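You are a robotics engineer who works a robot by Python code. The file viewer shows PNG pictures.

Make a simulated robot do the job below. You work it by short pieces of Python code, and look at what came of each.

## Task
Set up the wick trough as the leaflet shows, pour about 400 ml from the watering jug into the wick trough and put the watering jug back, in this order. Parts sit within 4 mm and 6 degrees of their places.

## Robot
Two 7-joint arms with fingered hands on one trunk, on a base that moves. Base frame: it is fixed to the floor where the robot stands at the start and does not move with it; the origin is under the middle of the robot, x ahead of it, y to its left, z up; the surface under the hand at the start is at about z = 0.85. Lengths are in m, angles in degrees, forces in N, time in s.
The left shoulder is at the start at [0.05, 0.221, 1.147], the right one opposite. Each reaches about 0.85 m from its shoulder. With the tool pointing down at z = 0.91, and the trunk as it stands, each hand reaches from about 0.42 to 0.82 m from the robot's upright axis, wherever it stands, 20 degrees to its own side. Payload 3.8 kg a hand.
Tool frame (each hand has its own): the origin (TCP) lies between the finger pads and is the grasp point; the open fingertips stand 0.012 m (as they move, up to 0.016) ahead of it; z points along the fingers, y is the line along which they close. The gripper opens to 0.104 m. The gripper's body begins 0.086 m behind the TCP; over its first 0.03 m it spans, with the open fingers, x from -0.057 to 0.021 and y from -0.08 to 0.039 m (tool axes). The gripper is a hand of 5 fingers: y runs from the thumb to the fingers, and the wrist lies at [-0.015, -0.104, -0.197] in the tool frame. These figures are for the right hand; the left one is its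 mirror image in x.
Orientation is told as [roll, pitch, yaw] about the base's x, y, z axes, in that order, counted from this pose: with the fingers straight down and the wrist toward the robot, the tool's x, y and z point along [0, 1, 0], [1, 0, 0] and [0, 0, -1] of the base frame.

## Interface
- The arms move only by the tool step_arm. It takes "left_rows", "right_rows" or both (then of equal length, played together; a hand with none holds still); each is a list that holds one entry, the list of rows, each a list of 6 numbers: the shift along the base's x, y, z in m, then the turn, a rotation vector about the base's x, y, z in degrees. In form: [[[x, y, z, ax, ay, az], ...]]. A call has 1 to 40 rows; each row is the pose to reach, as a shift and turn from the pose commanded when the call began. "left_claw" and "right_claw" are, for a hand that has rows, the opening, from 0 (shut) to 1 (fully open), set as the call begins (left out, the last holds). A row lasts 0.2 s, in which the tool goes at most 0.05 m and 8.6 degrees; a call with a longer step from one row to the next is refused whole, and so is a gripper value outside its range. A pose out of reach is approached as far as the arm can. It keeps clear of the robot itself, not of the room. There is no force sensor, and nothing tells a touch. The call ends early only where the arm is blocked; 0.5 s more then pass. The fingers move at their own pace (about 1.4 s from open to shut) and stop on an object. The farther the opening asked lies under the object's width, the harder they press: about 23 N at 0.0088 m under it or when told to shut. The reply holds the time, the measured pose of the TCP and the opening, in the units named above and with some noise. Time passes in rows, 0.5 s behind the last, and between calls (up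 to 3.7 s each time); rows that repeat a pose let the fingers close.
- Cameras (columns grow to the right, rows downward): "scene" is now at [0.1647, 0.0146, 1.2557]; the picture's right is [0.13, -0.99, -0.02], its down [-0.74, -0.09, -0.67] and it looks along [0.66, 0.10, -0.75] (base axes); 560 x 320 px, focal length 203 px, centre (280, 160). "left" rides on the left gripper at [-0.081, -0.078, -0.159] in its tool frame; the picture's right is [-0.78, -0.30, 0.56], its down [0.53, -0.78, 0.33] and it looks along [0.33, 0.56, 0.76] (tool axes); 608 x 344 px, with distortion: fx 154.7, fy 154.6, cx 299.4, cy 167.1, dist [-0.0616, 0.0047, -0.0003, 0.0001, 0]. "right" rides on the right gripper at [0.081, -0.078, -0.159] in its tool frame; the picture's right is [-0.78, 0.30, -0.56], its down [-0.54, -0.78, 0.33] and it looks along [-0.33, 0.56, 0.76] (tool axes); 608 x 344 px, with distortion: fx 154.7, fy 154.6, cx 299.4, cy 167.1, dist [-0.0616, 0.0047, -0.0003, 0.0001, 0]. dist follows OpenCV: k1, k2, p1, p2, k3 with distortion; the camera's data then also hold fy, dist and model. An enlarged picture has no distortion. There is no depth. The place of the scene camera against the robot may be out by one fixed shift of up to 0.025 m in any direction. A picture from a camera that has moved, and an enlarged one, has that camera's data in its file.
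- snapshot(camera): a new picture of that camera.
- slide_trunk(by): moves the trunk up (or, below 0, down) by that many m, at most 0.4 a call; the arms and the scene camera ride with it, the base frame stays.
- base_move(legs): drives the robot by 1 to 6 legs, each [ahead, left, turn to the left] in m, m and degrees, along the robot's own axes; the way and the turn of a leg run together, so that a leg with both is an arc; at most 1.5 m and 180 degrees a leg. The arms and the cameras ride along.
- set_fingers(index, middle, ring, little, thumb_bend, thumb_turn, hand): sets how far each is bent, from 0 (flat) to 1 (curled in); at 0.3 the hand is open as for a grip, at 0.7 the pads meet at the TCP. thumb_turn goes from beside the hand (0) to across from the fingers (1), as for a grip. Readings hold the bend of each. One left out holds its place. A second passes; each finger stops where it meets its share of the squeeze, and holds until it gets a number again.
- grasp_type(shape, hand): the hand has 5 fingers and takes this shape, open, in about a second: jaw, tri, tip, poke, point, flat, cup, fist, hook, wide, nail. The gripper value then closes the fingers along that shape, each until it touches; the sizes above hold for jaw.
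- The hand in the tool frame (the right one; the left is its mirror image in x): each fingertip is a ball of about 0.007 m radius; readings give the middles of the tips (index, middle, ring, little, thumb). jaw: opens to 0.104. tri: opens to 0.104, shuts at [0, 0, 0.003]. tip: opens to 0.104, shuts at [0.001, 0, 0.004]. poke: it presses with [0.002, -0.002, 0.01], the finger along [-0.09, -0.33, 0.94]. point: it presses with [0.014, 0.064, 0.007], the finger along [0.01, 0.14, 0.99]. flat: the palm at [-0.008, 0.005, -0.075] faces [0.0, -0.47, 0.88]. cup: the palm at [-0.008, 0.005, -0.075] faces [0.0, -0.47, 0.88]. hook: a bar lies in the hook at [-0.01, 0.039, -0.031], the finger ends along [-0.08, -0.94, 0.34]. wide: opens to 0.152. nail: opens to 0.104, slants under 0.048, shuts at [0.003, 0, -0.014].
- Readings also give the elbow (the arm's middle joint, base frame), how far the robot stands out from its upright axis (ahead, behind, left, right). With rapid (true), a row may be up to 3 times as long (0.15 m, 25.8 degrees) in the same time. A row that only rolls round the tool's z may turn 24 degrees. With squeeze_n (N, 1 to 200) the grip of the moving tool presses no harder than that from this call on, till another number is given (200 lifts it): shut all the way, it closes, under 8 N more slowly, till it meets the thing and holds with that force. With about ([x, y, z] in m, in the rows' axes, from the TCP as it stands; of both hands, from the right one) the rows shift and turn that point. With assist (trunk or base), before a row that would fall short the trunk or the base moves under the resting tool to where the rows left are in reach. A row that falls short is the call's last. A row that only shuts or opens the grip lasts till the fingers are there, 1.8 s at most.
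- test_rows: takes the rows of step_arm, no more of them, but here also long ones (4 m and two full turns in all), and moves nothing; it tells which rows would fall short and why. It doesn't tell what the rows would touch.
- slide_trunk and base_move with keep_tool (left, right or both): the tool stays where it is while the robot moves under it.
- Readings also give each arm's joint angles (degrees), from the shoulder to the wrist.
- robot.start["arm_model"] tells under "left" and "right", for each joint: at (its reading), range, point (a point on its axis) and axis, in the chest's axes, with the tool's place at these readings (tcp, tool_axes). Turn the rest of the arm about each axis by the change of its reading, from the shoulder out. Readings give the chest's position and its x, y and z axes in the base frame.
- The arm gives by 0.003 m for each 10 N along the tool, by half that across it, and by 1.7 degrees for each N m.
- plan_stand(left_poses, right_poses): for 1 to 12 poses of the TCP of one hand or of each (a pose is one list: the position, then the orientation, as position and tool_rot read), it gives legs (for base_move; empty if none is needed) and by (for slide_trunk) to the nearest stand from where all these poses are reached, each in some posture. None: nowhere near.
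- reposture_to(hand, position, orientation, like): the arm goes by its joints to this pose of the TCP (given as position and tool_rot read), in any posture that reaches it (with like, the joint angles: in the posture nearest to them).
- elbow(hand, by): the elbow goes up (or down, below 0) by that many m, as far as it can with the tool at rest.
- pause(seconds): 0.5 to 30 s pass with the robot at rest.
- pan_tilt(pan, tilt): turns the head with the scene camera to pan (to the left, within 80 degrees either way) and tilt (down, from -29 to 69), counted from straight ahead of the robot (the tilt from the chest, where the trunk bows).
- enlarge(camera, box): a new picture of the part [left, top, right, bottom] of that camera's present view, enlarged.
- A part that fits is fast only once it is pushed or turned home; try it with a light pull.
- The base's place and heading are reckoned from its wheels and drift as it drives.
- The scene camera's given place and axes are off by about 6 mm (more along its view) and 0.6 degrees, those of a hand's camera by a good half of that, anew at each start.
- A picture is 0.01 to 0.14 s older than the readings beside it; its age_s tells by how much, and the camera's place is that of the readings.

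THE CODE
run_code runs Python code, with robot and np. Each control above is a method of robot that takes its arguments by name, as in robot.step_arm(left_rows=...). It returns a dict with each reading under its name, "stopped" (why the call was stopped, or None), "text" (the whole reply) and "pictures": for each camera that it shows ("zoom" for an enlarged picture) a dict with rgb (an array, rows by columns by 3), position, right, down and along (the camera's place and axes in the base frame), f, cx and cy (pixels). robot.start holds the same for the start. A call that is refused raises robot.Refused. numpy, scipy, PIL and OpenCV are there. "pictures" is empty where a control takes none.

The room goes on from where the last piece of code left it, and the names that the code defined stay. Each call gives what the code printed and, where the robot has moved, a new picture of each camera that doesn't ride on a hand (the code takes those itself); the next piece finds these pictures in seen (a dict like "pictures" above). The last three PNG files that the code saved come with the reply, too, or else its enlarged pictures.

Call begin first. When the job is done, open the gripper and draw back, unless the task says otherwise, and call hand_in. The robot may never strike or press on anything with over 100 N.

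Request:
begin()

```text
The code runs in /workdir/runs/start0.
clock: 0.0
left_position: [0.4694, 0.1611, 1.2617]
left_tool_rot: [-0.1, 0.0, 0.0]
left_width: 0.1038
left_shape: jaw
left_bend: [0.3, 0.3, 0.3, 0.3, 0.3, 0.97]
left_fingertips: [[-0.0056, 0.0578, 0.0028], [0.0108, 0.0581, 0.0045], [0.028, 0.0604, 0.0004], [0.0422, 0.0574, -0.019], [0.0001, -0.0586, 0.0014]]
left_joint angles: [122.0, 44.1, -63.7, 99.5, -96.8, 108.2, -127.7]
left_elbow: [0.2532, 0.403, 1.2517]
right_position: [0.4728, -0.1965, 1.2535]
right_tool_rot: [0.0, 0.0, 0.0]
right_width: 0.1038
right_shape: jaw
right_bend: [0.3, 0.3, 0.3, 0.3, 0.3, 0.97]
right_fingertips: [[0.0058, 0.0571, 0.0025], [-0.0113, 0.0595, 0.0038], [-0.0277, 0.0591, -0.0004], [-0.0434, 0.0572, -0.019], [-0.0008, -0.0594, 0.002]]
right_joint angles: [0.0, 139.4, 40.5, 101.4, -59.4, 70.0, -139.4]
right_elbow: [0.1058, -0.3917, 1.3767]
trunk travel left (down, up): [-0.225, 0.231]
robot x, y, heading: [-0.0014, -0.0019, 0.1]
stands out: [0.549, 0.316, 0.482, 0.477]
chest position: [0.0111, -0.0002, 1.1518]
chest axes: [[0.99, 0.0, -0.1411], [0.0, 1.0, 0.0], [0.1411, 0.0, 0.99]]
head pan, tilt: [7.7, 40.2]
at 0 s; pictures: scene
```

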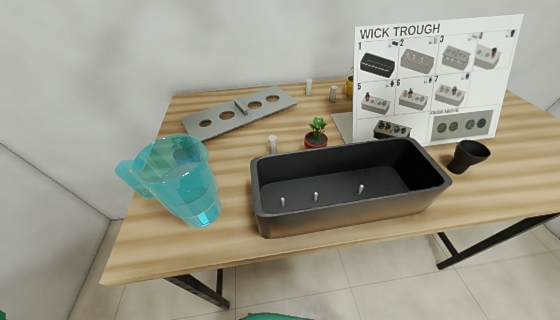

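```python
from PIL import Image
import cv2
print(robot.start.keys())
print(robot.start['arm_model'])
p=robot.start['pictures']['scene']
print({k:v for k,v in p.items() if k!='rgb'})
def save(img,name): Image.fromarray(np.asarray(img).astype(np.uint8)).save(name)
r=robot.enlarge(camera='scene',box=[345,5,530,150]); z=r['pictures']['zoom']; print(z['rgb'].shape,{k:v for k,v in z.items() if k!='rgb'}); save(z['rgb'],'a.png')
r=robot.enlarge(camera='scene',box=[170,60,370,170]); z=r['pictures']['zoom']; save(z['rgb'],'b.png')
r=robot.enlarge(camera='scene',box=[240,120,510,250]); z=r['pictures']['zoom']; save(z['rgb'],'c.png')
```

```text
dict_keys(['stopped', 'text', 'clock', 'left_position', 'left_tool_rot', 'left_width', 'left_shape', 'left_bend', 'left_fingertips', 'left_joint angles', 'left_elbow', 'right_position', 'right_tool_rot', 'right_width', 'right_shape', 'right_bend', 'right_fingertips', 'right_joint angles', 'right_elbow', 'trunk travel left (down, up)', 'robot x, y, heading', 'stands out', 'chest position', 'chest axes', 'head pan, tilt', 'pictures', 'arm_model'])
{'left': {'at': [122.04, 44.05, -63.73, 99.53, -96.75, 108.23, -127.7], 'range': [[-66.0, 170.0], [-23.0, 147.0], [-147.0, 147.0], [2.0, 144.0], [-164.0, 164.0], [-115.0, 115.0], [-172.0, 172.0]], 'point': [[0.0397, 0.1521, 0.0002], [0.0397, 0.2211, 0.0002], [0.0931, 0.282, 0.0336], [0.2263, 0.4051, 0.1325], [0.2653, 0.3434, 0.2135], [0.3073, 0.176, 0.3547], [0.3463, 0.1759, 0.3159]], 'axis': [[0.0, -1.0, 0.0], [-0.5308, 0.0, 0.8475], [-0.6091, -0.6953, -0.3815], [0.7367, -0.3181, -0.5967], [-0.1886, 0.7508, -0.6331], [0.5582, 0.6123, 0.5599], [-0.7084, 0.0005, 0.7058]], 'slides': [False, False, False, False, False, False, False], 'tcp': [0.4386, 0.1608, 0.1742], 'tool_axes': [[-0.0004, 1.0, -0.0011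], [0.99, 0.0006, 0.141], [0.141, -0.001, -0.99]]}, 'right': {'at': [-0.03, 139.44, 40.52, 101.39, -59.37, 70.0, -139.39], 'range': [[-66.0, 170.0], [-23.0, 147.0], [-147.0, 147.0], [2.0, 144.0], [-164.0, 164.0], [-115.0, 115.0], [-172.0, 172.0]], 'point': [[0.0397, -0.1521, 0.0002], [0.0397, -0.2211, 0.0002], [0.0397, -0.2781, 0.0668], [0.0623, -0.3964, 0.2346], [0.145, -0.3481, 0.2868], [0.3112, -0.2116, 0.3456], [0.3501, -0.2115, 0.3068]], 'axis': [[0.0, -1.0, 0.0], [-1.0, 0.0, 0.0004], [0.0003, -0.6503, 0.7597], [-0.6495, 0.5775, 0.4946], [0.7454, 0.6122, 0.2639], [-0.4603, 0.759, -0.4605], [0.708, 0.0009, -0.7062]], 'slides': [False, False, False, False, False, False, False], 'tcp': [0.4423, -0.1964, 0.165], 'tool_axes': [[-0.0009, 1.0, 0.0004], [0.9901, 0.0009, 0.1404], [0.1404, 0.0005, -0.9901]]}}
{'position': array([0.1647, 0.0146, 1.2557]), 'right': array([ 0.1331, -0.9909, -0.019 ]), 'down': array([-0.7408, -0.0868, -0.6661]), 'along': array([ 0.6584,  0.1027, -0.7457]), 'f': 202.6, 'cx': 280.0, 'cy': 160.0, 'age_s': 0.133}
(320, 560, 3) {'position': array([0.1647, 0.0146, 1.2557]), 'right': array([ 0.1331, -0.9909, -0.019 ]), 'down': array([-0.7408, -0.0868, -0.6661]), 'along': array([ 0.6584,  0.1027, -0.7457]), 'f': 447.2, 'cx': -57.9, 'cy': 342.1, 'age_s': 0.133}
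at 0 s; pictures: a.png, b.png, c.png
```

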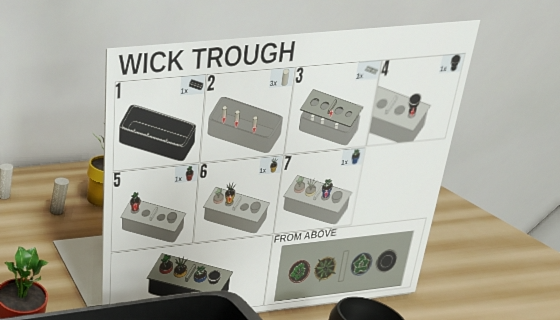

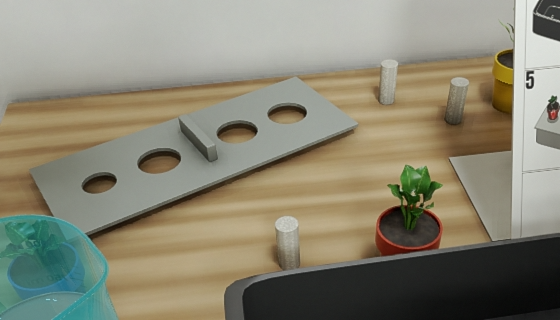

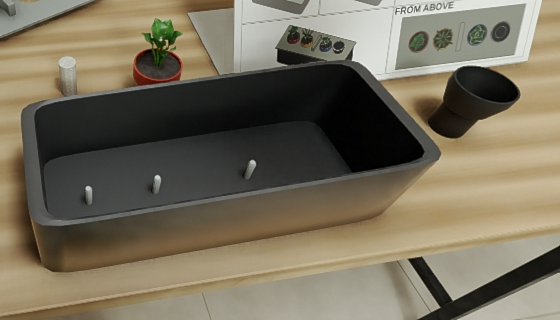

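```python
def zoom(box,name,cam='scene',up=2):
    r=robot.enlarge(camera=cam,box=box); z=r['pictures']['zoom']
    im=z['rgb']
    if up!=1: im=cv2.resize(im,None,fx=up,fy=up,interpolation=cv2.INTER_CUBIC)
    save(im,name); return z
z=zoom([355,30,445,82],'a.png')
z=zoom([425,25,515,77],'b.png')
z=zoom([355,70,445,122],'c.png')
```

```text
at 0 s; pictures: a.png, b.png, c.png
```

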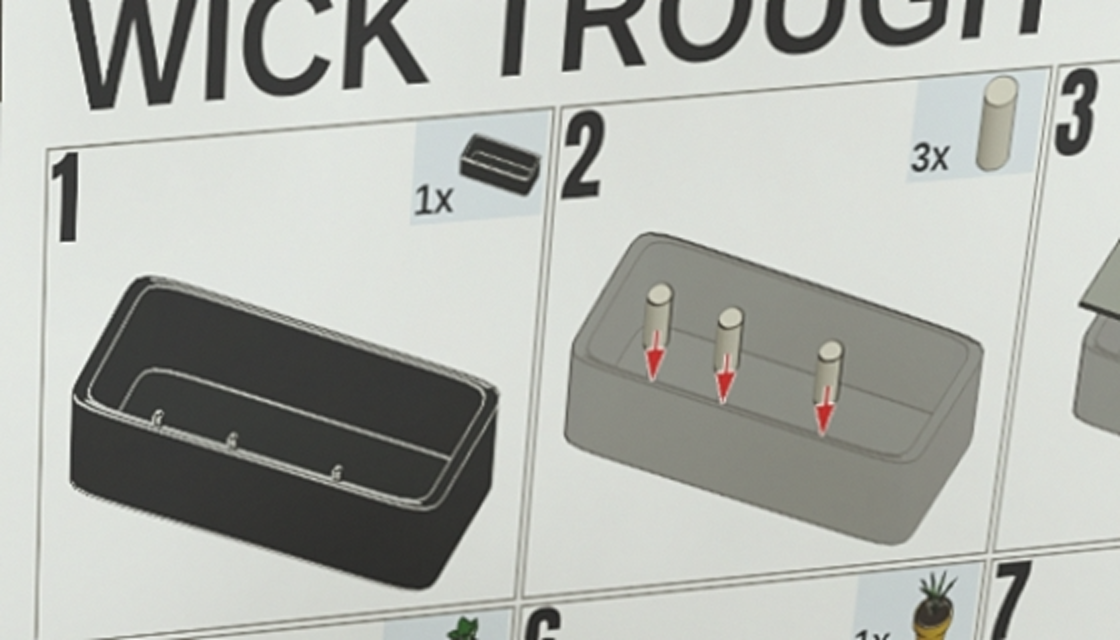

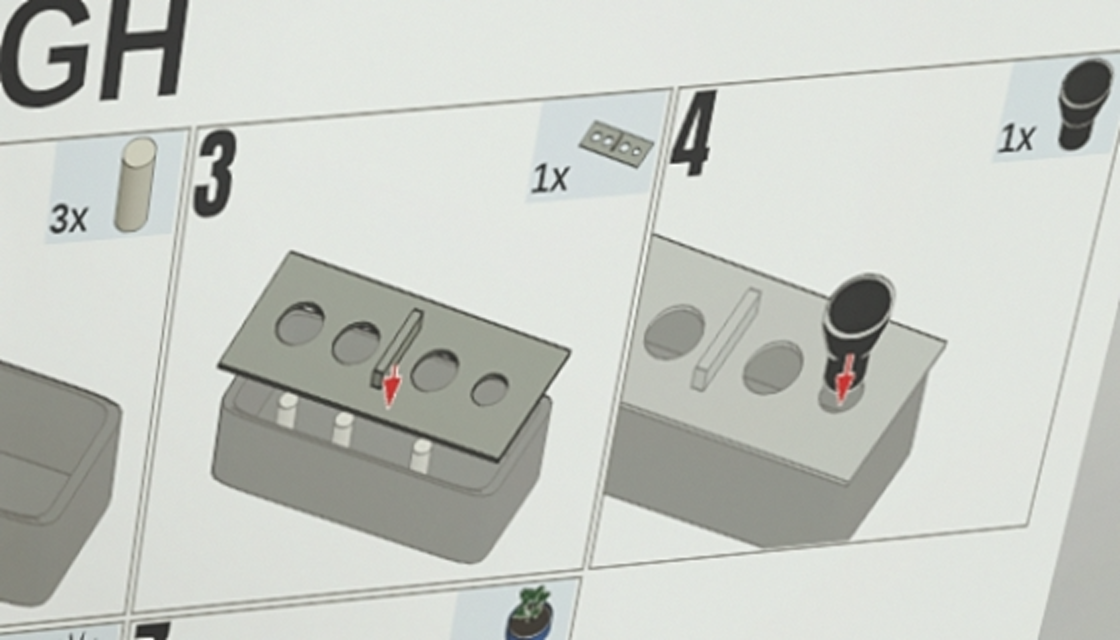

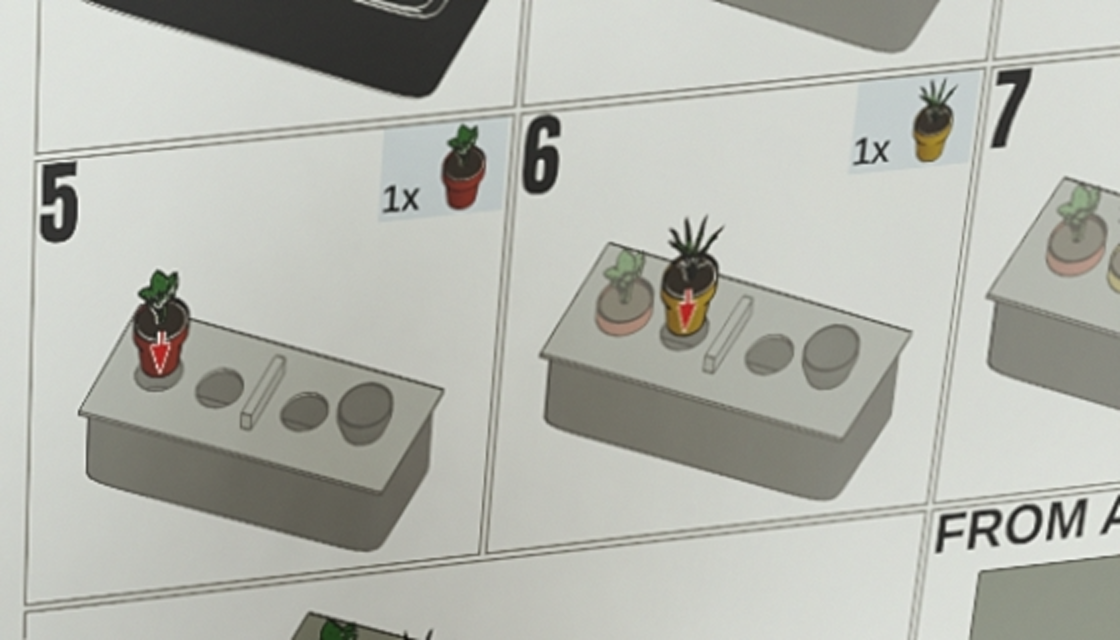

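```python
z=zoom([420,65,510,117],'a.png')
z=zoom([420,100,510,152],'b.png')
z=zoom([350,100,440,152],'c.png')
```

```text
at 0 s; pictures: a.png, b.png, c.png
```

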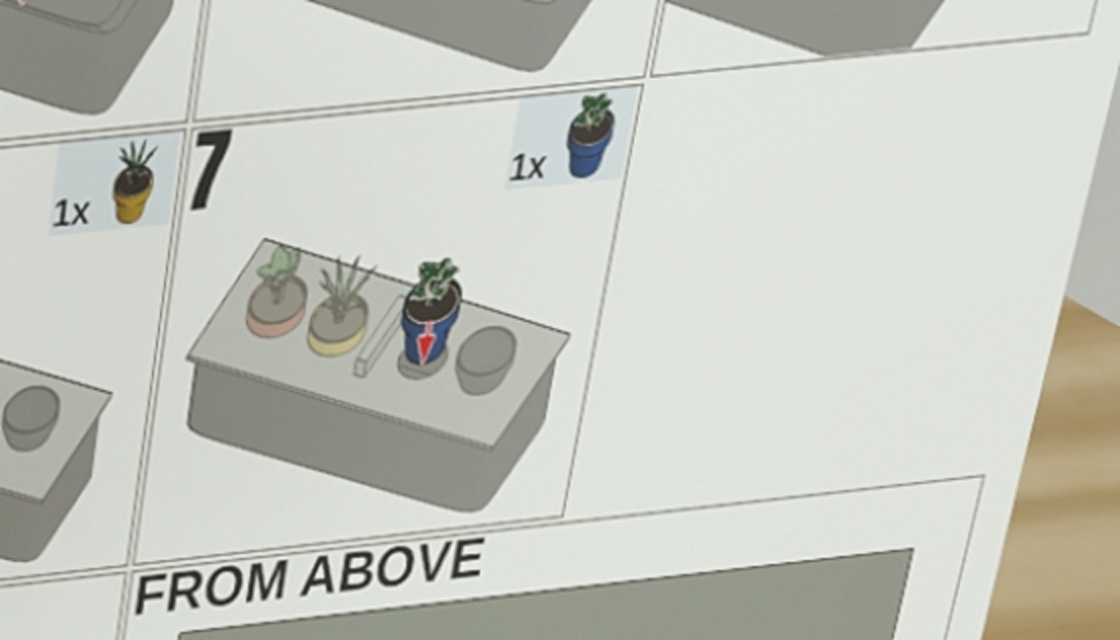

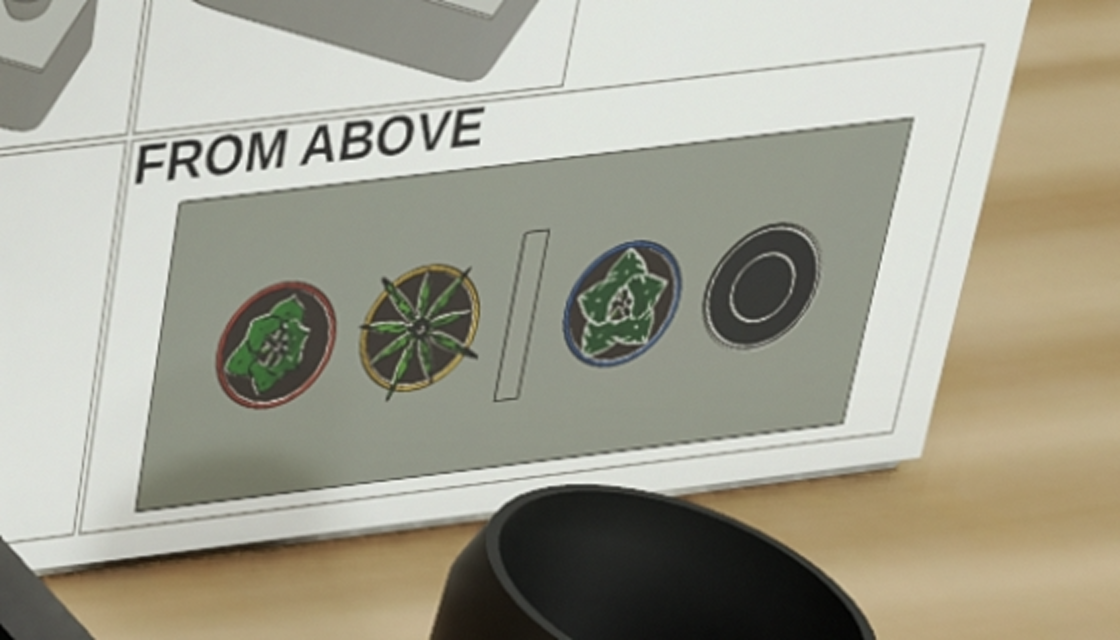

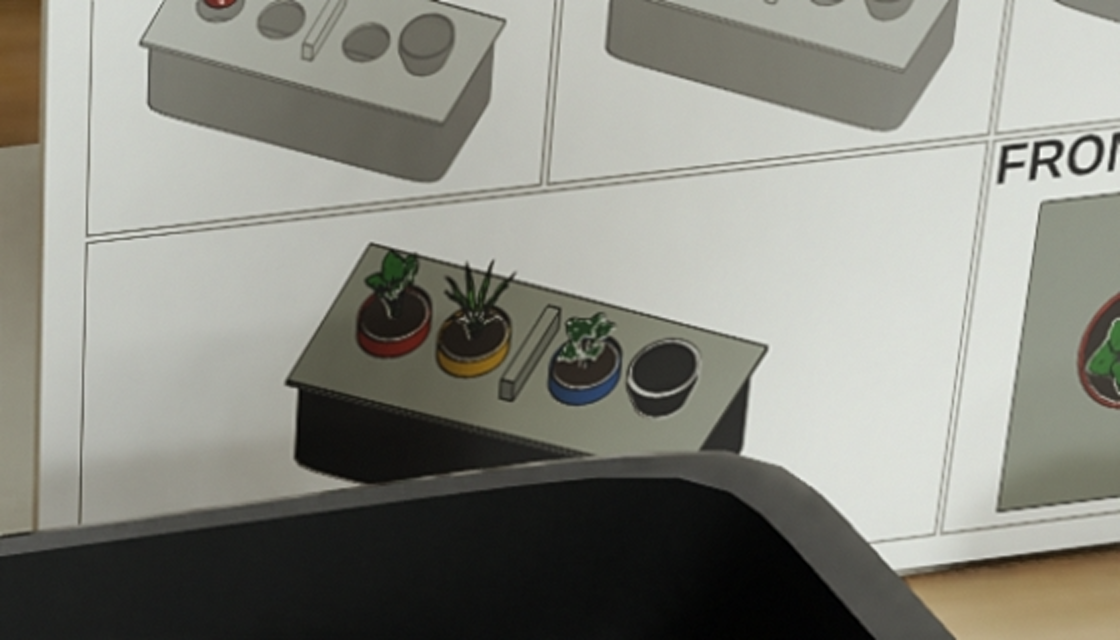

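```python
r=robot.snapshot(camera='left'); L0=r['pictures']['left']; print({k:v for k,v in L0.items() if k!='rgb'})
save(cv2.resize(L0['rgb'],None,fx=2,fy=2,interpolation=cv2.INTER_CUBIC),'a.png')
r=robot.snapshot(camera='right'); R0=r['pictures']['right']; print({k:v for k,v in R0.items() if k!='rgb'})
save(cv2.resize(R0['rgb'],None,fx=2,fy=2,interpolation=cv2.INTER_CUBIC),'b.png')
z=zoom([85,120,295,240],'c.png')
```

```text
{'position': array([0.3911, 0.0803, 1.4218]), 'right': array([-0.2959, -0.7764, -0.5565]), 'down': array([-0.7772,  0.5344, -0.3322]), 'along': array([ 0.5553,  0.3342, -0.7615]), 'f': 154.7, 'cx': 299.4, 'cy': 167.1, 'fy': 154.6, 'dist': array([-0.0616,  0.0047, -0.0003,  0.0001,  0.    ]), 'model': 'radial', 'age_s': 0.122}
{'position': array([ 0.3935, -0.1158,  1.4122]), 'right': array([ 0.296 , -0.7774,  0.5551]), 'down': array([-0.7768, -0.5341, -0.3336]), 'along': array([ 0.5558, -0.3325, -0.7619]), 'f': 154.7, 'cx': 299.4, 'cy': 167.1, 'fy': 154.6, 'dist': array([-0.0616,  0.0047, -0.0003,  0.0001,  0.    ]), 'model': 'radial', 'age_s': 0.103}
at 0 s; pictures: a.png, b.png, c.png
```

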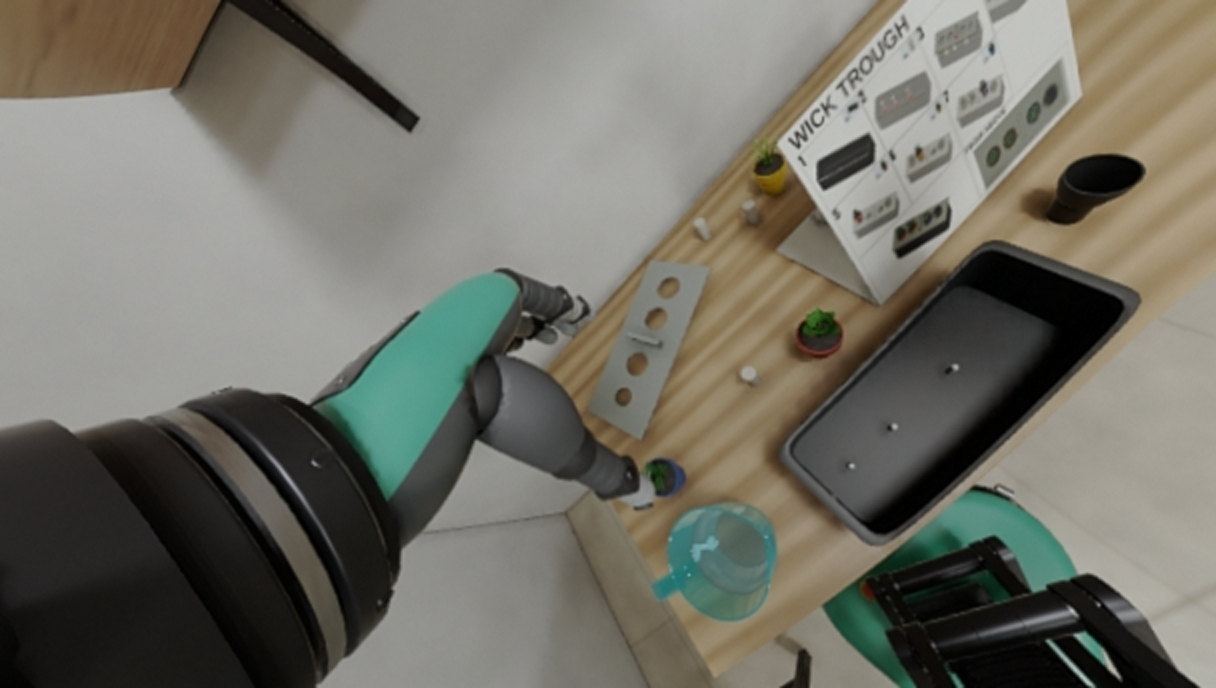

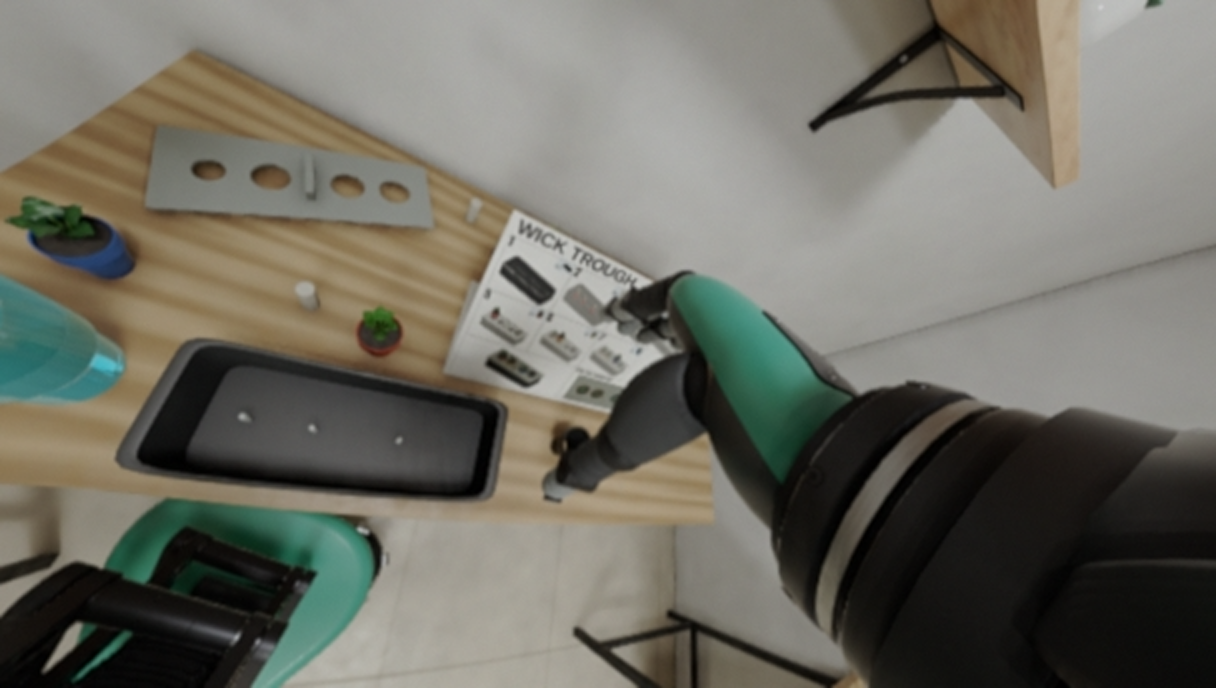

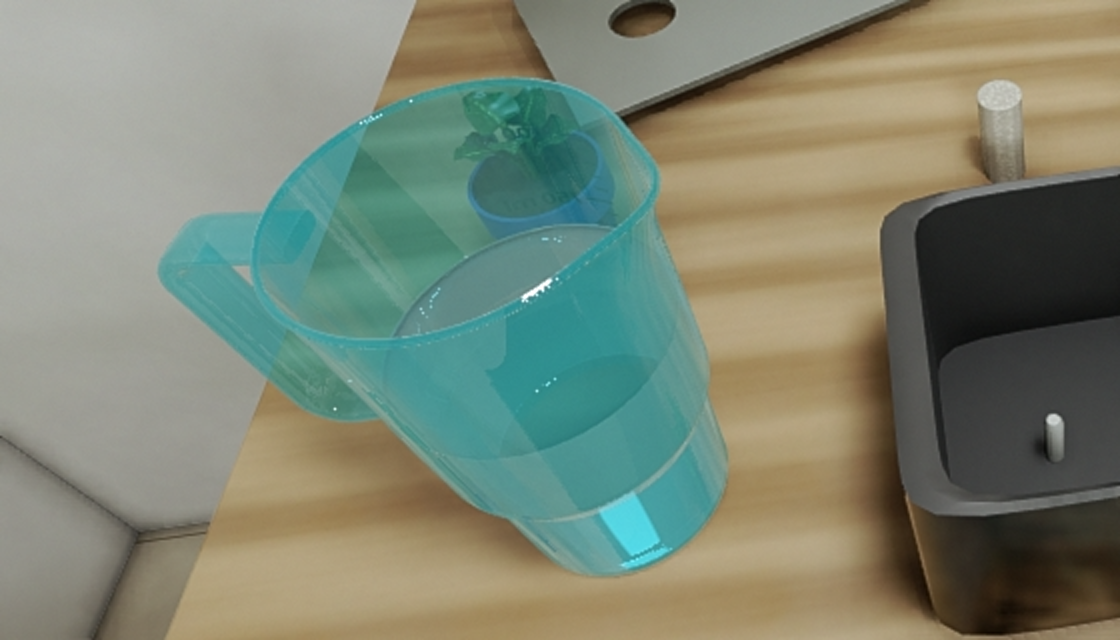

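```python
from scipy.spatial.transform import Rotation as Rot
from scipy.optimize import least_squares
np.set_printoptions(precision=4,suppress=True,linewidth=160)
def camR(p):
    M=np.array([p['right'],p['down'],p['along']],float)
    u,s,vt=np.linalg.svd(M); return u@vt
def Kd(p):
    K=np.array([[p['f'],0,p['cx']],[0,p.get('fy',p['f']),p['cy']],[0,0,1.]])
    d=np.array(p['dist'],float) if 'dist' in p and p['dist'] is not None else np.zeros(5)
    return K,d
def ray(p,uv):
    K,d=Kd(p)
    if np.any(d):
        xy=cv2.undistortPointsIter(np.array([[uv]],float),K,d,None,None,(cv2.TERM_CRITERIA_COUNT|cv2.TERM_CRITERIA_EPS,100,1e-10))[0,0]
    else: xy=np.array([(uv[0]-K[0,2])/K[0,0],(uv[1]-K[1,2])/K[1,1]])
    v=camR(p).T@np.array([xy[0],xy[1],1.]); return np.array(p['position'],float),v/np.linalg.norm(v)
def onz(p,uv,z):
    o,v=ray(p,uv); return o+v*(z-o[2])/v[2]
def proj(p,X):
    X=np.atleast_2d(np.array(X,float)); K,d=Kd(p)
    c=(X-np.array(p['position']))@camR(p).T
    x=c[:,0]/c[:,2]; y=c[:,1]/c[:,2]; r2=x*x+y*y
    f=1+d[0]*r2+d[1]*r2*r2+d[4]*r2**3
    xd=x*f+2*d[2]*x*y+d[3]*(r2+2*x*x); yd=y*f+d[2]*(r2+2*y*y)+2*d[3]*x*y
    uv=np.stack([K[0,0]*xd+K[0,2],K[1,1]*yd+K[1,2]],1); uv[c[:,2]<=0]=-1e4
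    return uv
def tri(obs):
    A=np.zeros((3,3)); b=np.zeros(3); rs=[ray(p,uv) for p,uv in obs]
    for o,v in rs:
        M=np.eye(3)-np.outer(v,v); A+=M; b+=M@o
    X=np.linalg.solve(A,b)
    return X,[round(float(np.linalg.norm(np.cross(X-o,v))),4) for o,v in rs]
def ortho(p,z,xr,yr,res=0.001):
    xs=np.arange(xr[1],xr[0],-res); ys=np.arange(yr[1],yr[0],-res)
    X,Y=np.meshgrid(xs,ys,indexing='ij')
    uv=proj(p,np.stack([X.ravel(),Y.ravel(),np.full(X.size,z)],1)).reshape(X.shape+(2,)).astype(np.float32)
    return cv2.remap(np.ascontiguousarray(p['rgb']),uv[...,0],uv[...,1],cv2.INTER_CUBIC)
S0=robot.start['pictures']['scene']
h=lambda u,v:(u/2-0.25,v/2-0.25)
pts={'peg1':[(S0,(282,198)),(L0,h(851,465)),(R0,h(243,415))],
'peg2':[(S0,(315.5,192.5)),(L0,h(893,426)),(R0,h(311,427))],
'peg3':[(S0,(362,185.5)),(L0,h(953,367)),(R0,h(399,440))],
'lidc1':[(S0,(181,120.5)),(L0,h(589,411)),(R0,h(157,127))],
'lidc2':[(S0,(276,87)),(L0,h(651,260)),(R0,h(426,166))],
'lidc3':[(S0,(297.5,104)),(L0,h(711,267)),(R0,h(433,227))],
'lidc4':[(S0,(201,143)),(L0,h(641,437)),(R0,h(146,207))],
'wickA':[(S0,(272.5,139.5)),(L0,h(748,374)),(R0,h(305,289))],
'wickB':[(S0,(309,82.5)),(L0,h(700,222)),(R0,h(477,203))],
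'wickC':[(S0,(333.5,89)),(L0,h(749,205))],
'tabFL':[(S0,(99,283)),(L0,h(713,675))],
'tabBL':[(S0,(174,94)),(R0,h(194,51))],
'leafTL':[(S0,(354,26)),(L0,h(778,141)),(R0,h(514,209))],
'leafTR':[(S0,(524,14))],
'leafBL':[(L0,h(879,304)),(R0,h(444,373))],
'leafBR':[(S0,(494,137)),(L0,h(1082,95))],
'funnel':[(S0,(474,148)),(L0,h(1102,176))],
'red':[(S0,(316,140)),(L0,h(820,334)),(R0,h(380,333))],
'blue':[(L0,h(661,478)),(R0,h(72,235))],
}
for k,o in pts.items():
    if len(o)>1: print(k,*tri(o))
```

```text
peg1 [0.3767 0.0459 0.903 ] [0.0009, 0.0027, 0.0035]
peg2 [ 0.3963 -0.0207  0.9052] [0.001, 0.0022, 0.0025]
peg3 [ 0.4256 -0.1165  0.9042] [0.0013, 0.0023, 0.0019]
lidc1 [0.6448 0.4125 0.8652] [0.0064, 0.0022, 0.0068]
lidc2 [0.8949 0.1375 0.8606] [0.0045, 0.0035, 0.007]
lidc3 [0.7748 0.0433 0.8676] [0.004, 0.005, 0.0057]
lidc4 [0.5372 0.3052 0.8812] [0.0148, 0.0067, 0.0083]
wickA [0.5403 0.0929 0.909 ] [0.0029, 0.0016, 0.0044]
wickB [0.86   0.0095 0.9024] [0.0036, 0.0048, 0.0044]
wickC [ 0.8219 -0.0784  0.9008] [0.0047, 0.0047]
tabFL [0.1931 0.3433 0.8646] [0.0053, 0.0053]
tabBL [0.8026 0.517  0.8602] [0.0046, 0.0046]
leafTL [ 0.6887 -0.0778  1.1224] [0.0053, 0.0063, 0.0013]
leafBL [ 0.5424 -0.1172  0.8844] [0.0, 0.0]
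leafBR [ 0.6529 -0.5075  0.877 ] [0.0059, 0.0059]
funnel [ 0.5221 -0.3528  0.9461] [0.0054, 0.0054]
red [ 0.5356 -0.018   0.923 ] [0.0023, 0.0034, 0.0031]
blue [0.4551 0.2819 0.937 ] [0.0032, 0.0032]
at 0 s; pictures: none, as the robot has not moved
```

```python
views=[]
for pan,tilt in [(0,0),(55,25),(-55,25)]:
    r=robot.pan_tilt(pan=pan,tilt=tilt); p=r['pictures']['scene']; views.append(p)
    print(r['head pan, tilt'],p['position'],p['along'])
for p,n in zip(views,'abc'): save(cv2.resize(p['rgb'],None,fx=2,fy=2,interpolation=cv2.INTER_CUBIC),n+'.png')
r=robot.pan_tilt(pan=0,tilt=40); print(r['text'])
```

```text
Traceback (most recent call last):
  File "code6", line 4, in <module>
    r=robot.pan_tilt(pan=pan,tilt=tilt); p=r['pictures']['scene']; views.append(p)
                                           ~~~~~~~~~~~~~^^^^^^^^^
KeyError: 'scene'
at 1 s; pictures: scene
```

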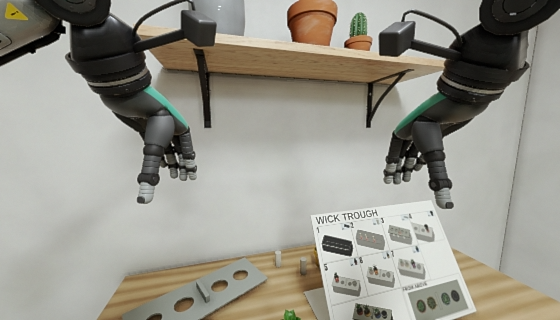

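```python
print(r['text'])
def snap(cam='scene'):
    r=robot.snapshot(camera=cam); p=r['pictures'][cam]; p['r']={k:v for k,v in r.items() if k not in('pictures','text')}; return p
def up2(im,k=2): return cv2.resize(np.asarray(im),None,fx=k,fy=k,interpolation=cv2.INTER_CUBIC)
views=[snap()]
print(views[0]['r'])
for pan,tilt in [(60,25),(-60,25)]:
    r=robot.pan_tilt(pan=pan,tilt=tilt); p=snap(); views.append(p)
    print(r['head pan, tilt'],p['position'],p['along'])
for p,n in zip(views,'abc'): save(up2(p['rgb']),n+'.png')
r=robot.pan_tilt(pan=0,tilt=40)
```

```text
clock: 1.5
left_position: [0.4694, 0.1611, 1.2617]
left_tool_rot: [-0.1, 0.0, 0.0]
left_width: 0.1038
left_shape: jaw
left_bend: [0.3, 0.3, 0.3, 0.3, 0.3, 0.97]
left_fingertips: [[-0.0056, 0.0578, 0.0028], [0.0108, 0.0581, 0.0045], [0.028, 0.0604, 0.0004], [0.0422, 0.0574, -0.019], [0.0001, -0.0586, 0.0014]]
left_joint angles: [122.0, 44.1, -63.7, 99.5, -96.8, 108.2, -127.7]
left_elbow: [0.2532, 0.403, 1.2517]
right_position: [0.4728, -0.1965, 1.2535]
right_tool_rot: [0.0, 0.0, 0.1]
right_width: 0.1038
right_shape: jaw
right_bend: [0.3, 0.3, 0.3, 0.3, 0.3, 0.97]
right_fingertips: [[0.0058, 0.0571, 0.0025], [-0.0113, 0.0595, 0.0038], [-0.0277, 0.0591, -0.0004], [-0.0434, 0.0572, -0.019], [-0.0008, -0.0594, 0.002]]
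right_joint angles: [0.0, 139.4, 40.5, 101.4, -59.4, 70.0, -139.4]
right_elbow: [0.1058, -0.3917, 1.3767]
trunk travel left (down, up): [-0.225, 0.231]
robot x, y, heading: [-0.0014, -0.0019, 0.1]
stands out: [0.549, 0.316, 0.482, 0.477]
chest position: [0.0111, -0.0002, 1.1518]
chest axes: [[0.99, 0.0, -0.141], [0.0, 1.0, 0.0], [0.141, 0.0, 0.99]]
head pan, tilt: [-0.1, 0.1]
{'stopped': None, 'taken': ''}
[59.9, 24.9] [0.1222 0.104  1.2927] [ 0.3903  0.7851 -0.4809]
[-59.9, 25.0] [ 0.1221 -0.1039  1.2925] [ 0.3899 -0.7845 -0.4822]
at 7 s; pictures: scene, a.png, b.png, c.png
```

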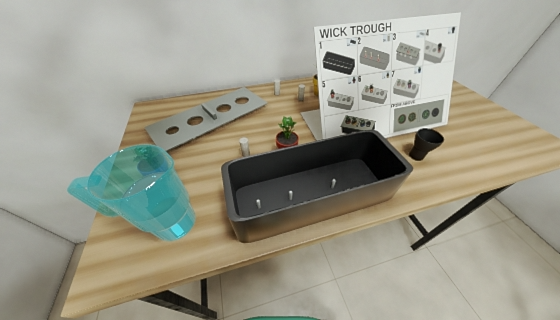

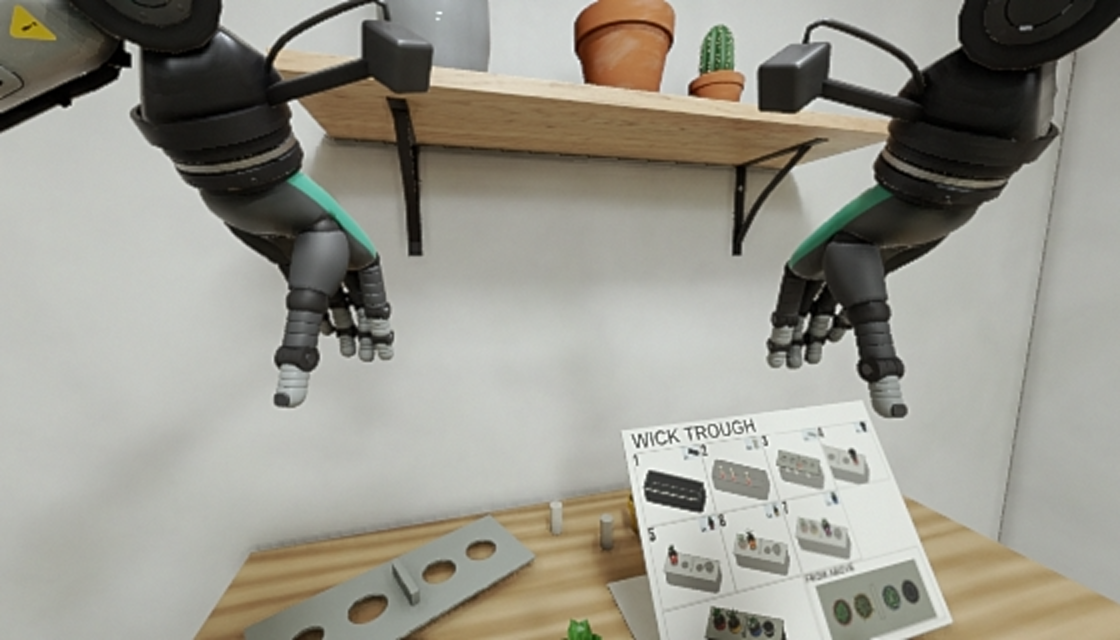

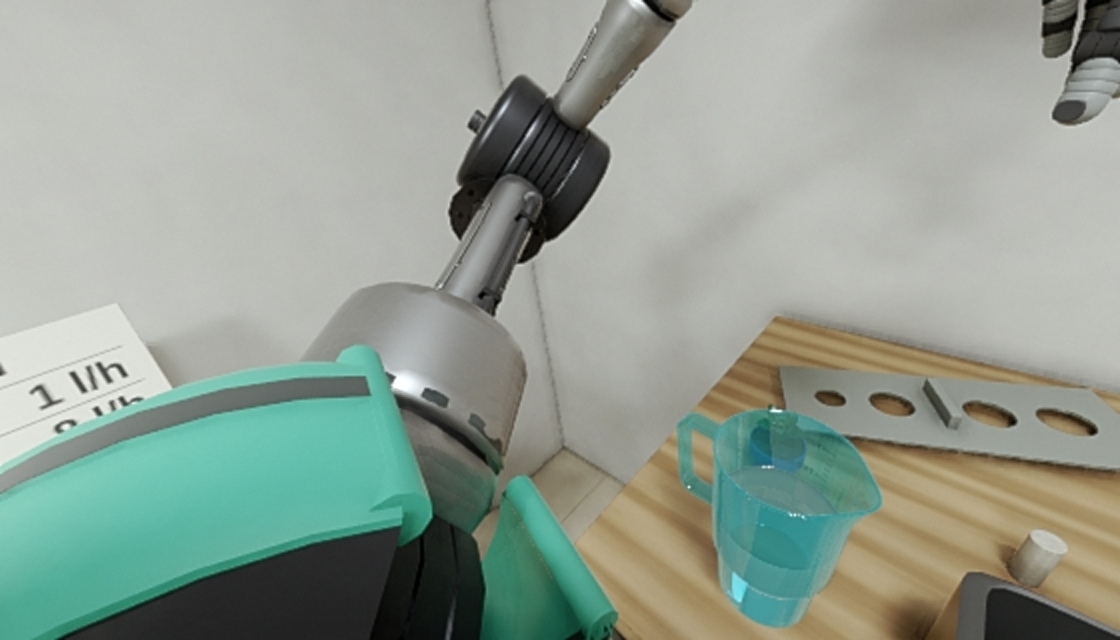

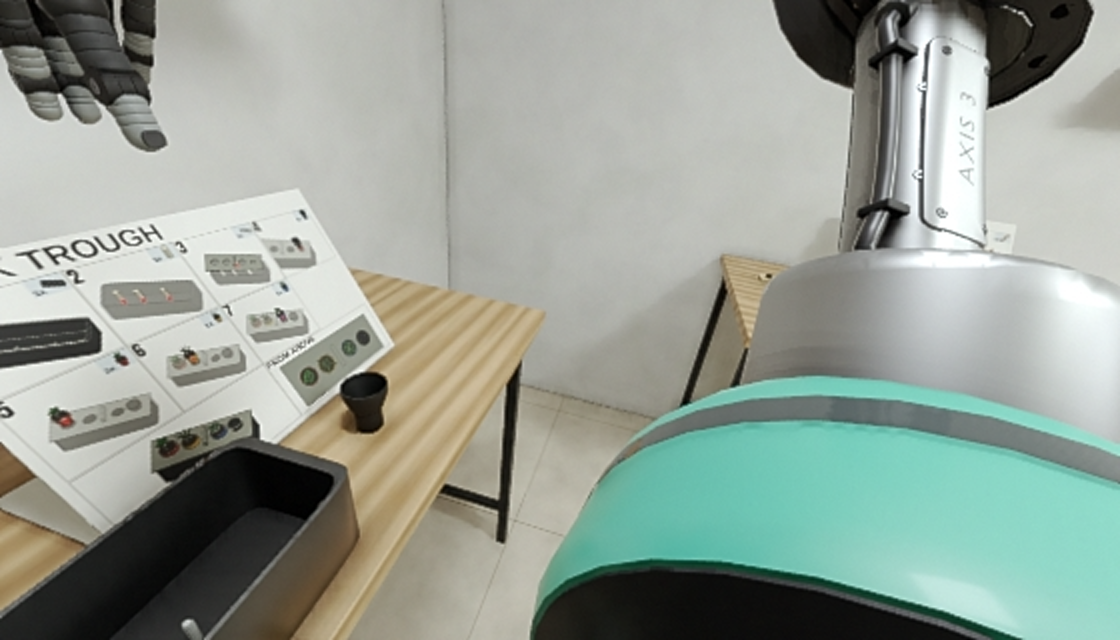

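```python
V0=views[0]
pts={'brLbot':[(V0,h(416,255)),(L0,h(415,128))],
'brRbot':[(V0,h(737,255)),(R0,h(812,128))],
'shelfBL':[(V0,h(326,136)),(L0,h(175,88))],
'brRfront':[(V0,h(824,139)),(R0,h(1022,108))],
'brRtop':[(V0,h(740,165)),(R0,h(938,28))],
'tabFR':[(views[2],h(546,311)),(R0,h(713,523))],
}
for k,o in pts.items():
    if len(o)>1: print(k,*tri(o))
print(onz(views[2],h(546,311),0.86))
zs=tri(pts['brRtop'])[0][2]
print('shelf corner R', onz(R0,h(1055,187),zs), onz(V0,h(275,76),zs), onz(V0,h(880,134),zs), onz(V0,h(790,170),zs))
o=[ortho(p,0.86,(0.15,1.1),(-0.6,0.6),0.0012) for p in (L0,R0,S0)]
for im,n in zip(o,'abc'): save(im,n+'.png')
```

```text
brLbot [0.9157 0.2582 1.3494] [0.0033, 0.0033]
brRbot [ 1.0637 -0.3783  1.3518] [0.0013, 0.0013]
shelfBL [0.9149 0.4001 1.5534] [0.005, 0.005]
brRfront [ 0.7462 -0.3463  1.4977] [0.0023, 0.0023]
brRtop [ 1.051  -0.3681  1.5317] [0.0021, 0.0021]
tabFR [ 0.5244 -0.8276  0.8538] [0.0032, 0.0032]
[ 0.5196 -0.823   0.86  ]
shelf corner R [ 0.8549 -0.5392  1.5317] [0.6509 0.3013 1.5317] [ 0.8454 -0.4909  1.5317] [ 1.0903 -0.4904  1.5317]
at 7 s; pictures: a.png, b.png, c.png
```

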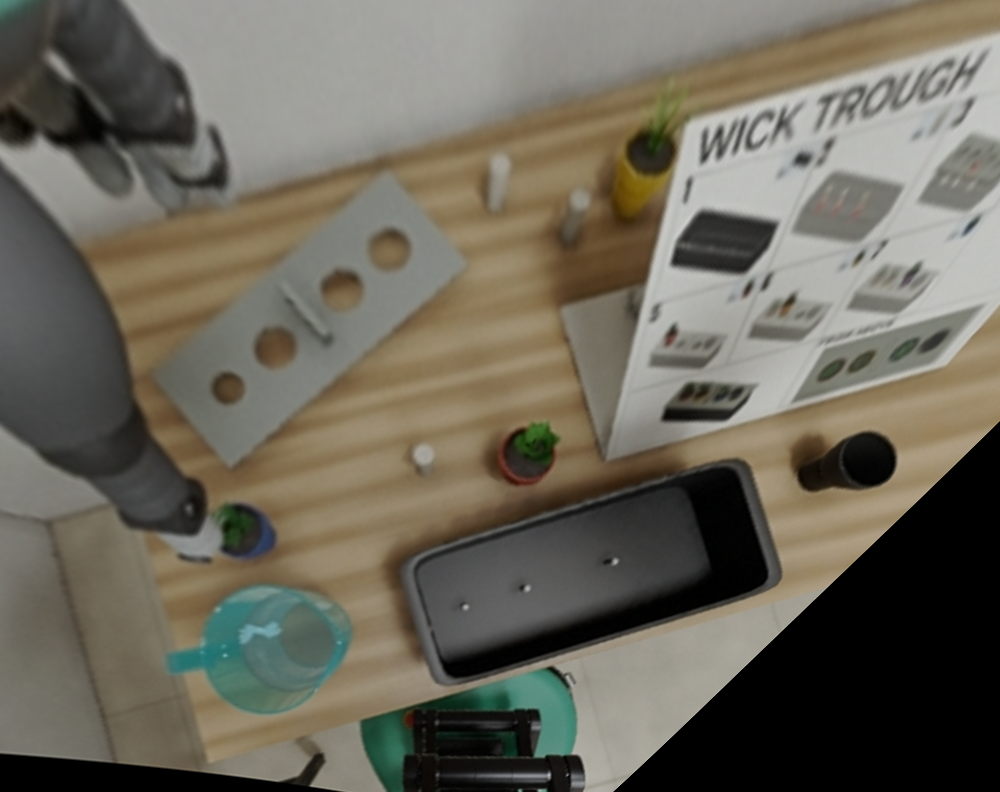

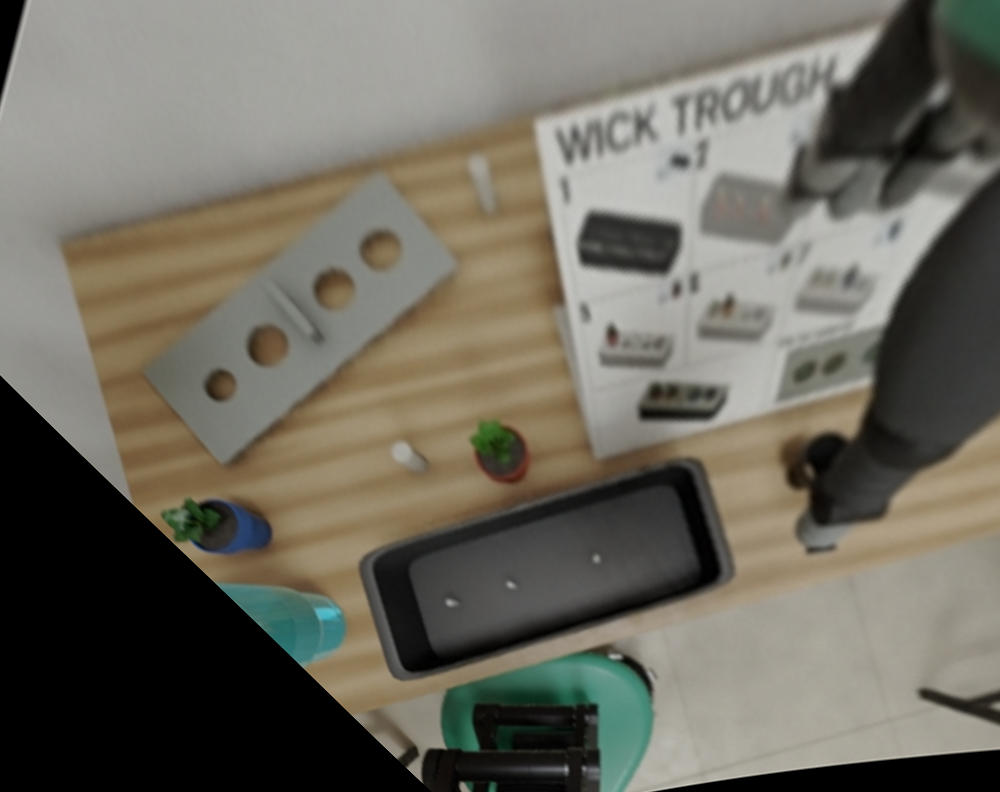

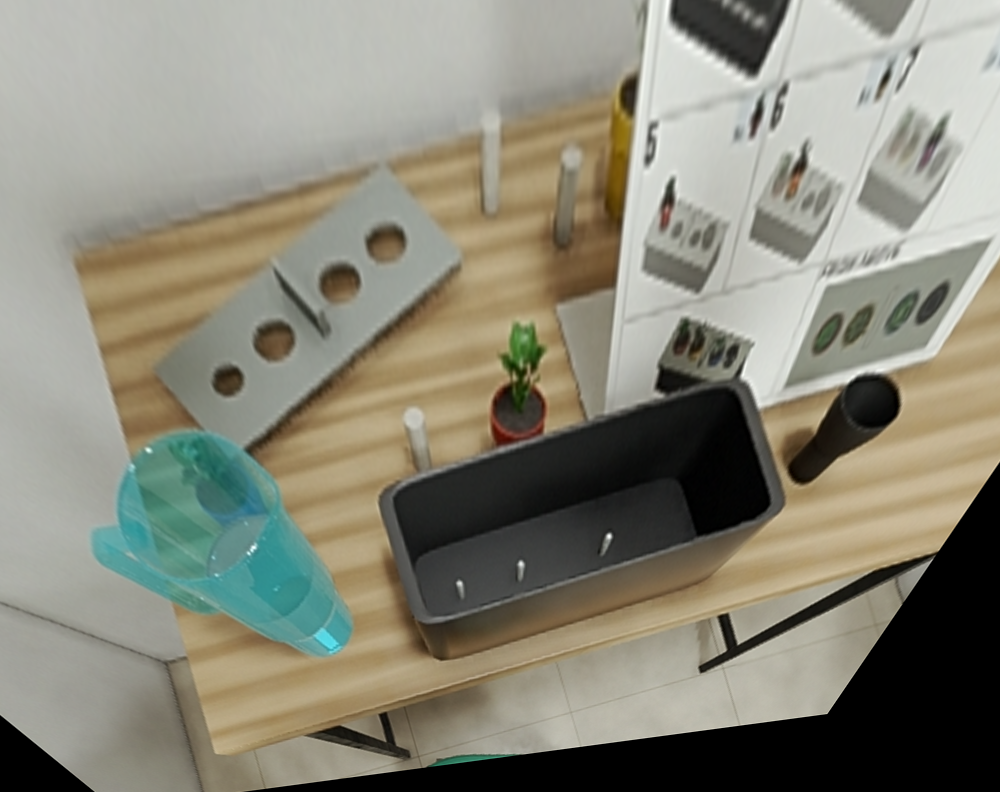

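```python
R0m=np.array([[0,1,0],[1,0,0],[0,0,-1.]]).T
def rpy2R(rpy): return Rot.from_euler('xyz',rpy,degrees=True).as_matrix()@R0m
def R2rpy(R): return Rot.from_matrix(R@R0m.T).as_euler('xyz',degrees=True)
AM=robot.start['arm_model']
def orth(M):
    u,s,vt=np.linalg.svd(np.array(M,float)); return u@vt
def rodr(a,t):
    K=np.array([[0,-a[2],a[1]],[a[2],0,-a[0]],[-a[1],a[0],0]]); return np.eye(3)+np.sin(t)*K+(1-np.cos(t))*K@K
MOD={}
for hnd in ('left','right'):
    m=AM[hnd]; ax=np.array(m['axis']); ax/=np.linalg.norm(ax,axis=1)[:,None]
    MOD[hnd]=dict(at=np.array(m['at']),rng=np.array(m['range']),pt=np.array(m['point']),ax=ax,tcp=np.array(m['tcp']),R=orth(np.array(m['tool_axes']).T))
def fk(hnd,q,chest=None):
    m=MOD[hnd]; R=np.eye(3); t=np.zeros(3)
    if chest is not None: t=np.array(chest[0],float); R=np.array(chest[1])
    P=[];A=[]
    for i in range(7):
        P.append(R@m['pt'][i]+t); A.append(R@m['ax'][i])
        Ri=rodr(m['ax'][i],np.radians(q[i]-m['at'][i])); ti=m['pt'][i]-Ri@m['pt'][i]
        t=R@ti+t; R=R@Ri
    return R@m['tcp']+t,R@m['R'],np.array(P),np.array(A)
def chest_of(s): return (np.array(s['chest position']),orth(np.array(s['chest axes']).T))
def ik(hnd,pos,R,chest,q0,it=60,center=0.0):
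    m=MOD[hnd]; q=np.array(q0,float); lo=m['rng'][:,0]+2; hi=m['rng'][:,1]-2
    for k in range(it):
        p,Rc,P,A=fk(hnd,q,chest)
        e=np.r_[pos-p,0.25*Rot.from_matrix(R@Rc.T).as_rotvec()]
        if np.linalg.norm(e)<2e-4 and center==0: break
        J=np.vstack([np.cross(A,p-P).T,0.25*A.T])
        w=np.ones(7)
        for _ in range(3):
            Jw=J*w; dq=w*(Jw.T@np.linalg.solve(Jw@Jw.T+1e-4*np.eye(6),e))
            bad=((q<=lo+1e-6)&(dq<0))|((q>=hi-1e-6)&(dq>0))
            if not bad.any(): break
            w[bad]=0
        if center and k<it-8:
            x=(q-(lo+hi)/2)/((hi-lo)/2); g=-center*x**5
            dq+=g-np.linalg.pinv(J)@J@g
        s=np.abs(dq).max(); dq*=min(1,0.35/max(s,1e-9))
        q=np.clip(q+np.degrees(dq),lo,hi)
    p,Rc,P,A=fk(hnd,q,chest)
    return q,np.linalg.norm(np.r_[pos-p,0.25*Rot.from_matrix(R@Rc.T).as_rotvec()])
ST={k:v for k,v in r.items() if k not in('pictures','text')}
for hnd in ('left','right'):
    p,R,P,A=fk(hnd,ST[hnd+'_joint angles'],chest_of(ST)); print(p,R2rpy(R),ST[hnd+'_position']); print(P,ST[hnd+'_elbow'])
    print(np.linalg.norm(np.diff(P,axis=0),axis=1))
print(robot.plan_stand(left_poses=[[0.86,0.01,0.90,0,0,0],[0.377,0.046,0.91,0,0,0]])['text'])
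print(robot.plan_stand(left_poses=[[0.86,0.01,0.90,0,0,0]])['text'])
print(robot.plan_stand(left_poses=[[0.377,0.046,0.91,0,0,0]])['text'])
print(robot.plan_stand(right_poses=[[0.377,0.046,0.91,0,0,16]])['text'])
```

```text
[0.4702 0.161  1.2625] [-0.1227 -0.0271  0.1065] [0.4694, 0.1611, 1.2617]
[[0.0504 0.1519 1.1464]
 [0.0504 0.2209 1.1464]
 [0.108  0.2819 1.1719]
 [0.2537 0.4051 1.2509]
 [0.3039 0.3435 1.3256]
 [0.3656 0.1763 1.4596]
 [0.3988 0.1762 1.4157]] [0.2532, 0.403, 1.2517]
[0.069  0.0876 0.2066 0.109  0.223  0.055 ]
[ 0.4723 -0.1969  1.2529] [0.0317 0.0052 0.0381] [0.4728, -0.1965, 1.2535]
[[ 0.0504 -0.1523  1.1464]
 [ 0.0504 -0.2213  1.1464]
 [ 0.0598 -0.2783  1.2123]
 [ 0.1057 -0.3968  1.3752]
 [ 0.195  -0.3485  1.4152]
 [ 0.3678 -0.2121  1.4501]
 [ 0.4009 -0.212   1.4062]] [0.1058, -0.3917, 1.3767]
[0.069  0.0877 0.2065 0.1091 0.223  0.0549]
legs: [[0.075, -0.225, 0.0], [0.0, 0.0, -30.0]]
by: -0.2
legs: [[0.225, -0.225, 0.0]]
by: 0.0
legs: []
by: 0.0
legs: []
by: 0.0
at 7 s; pictures: scene
```

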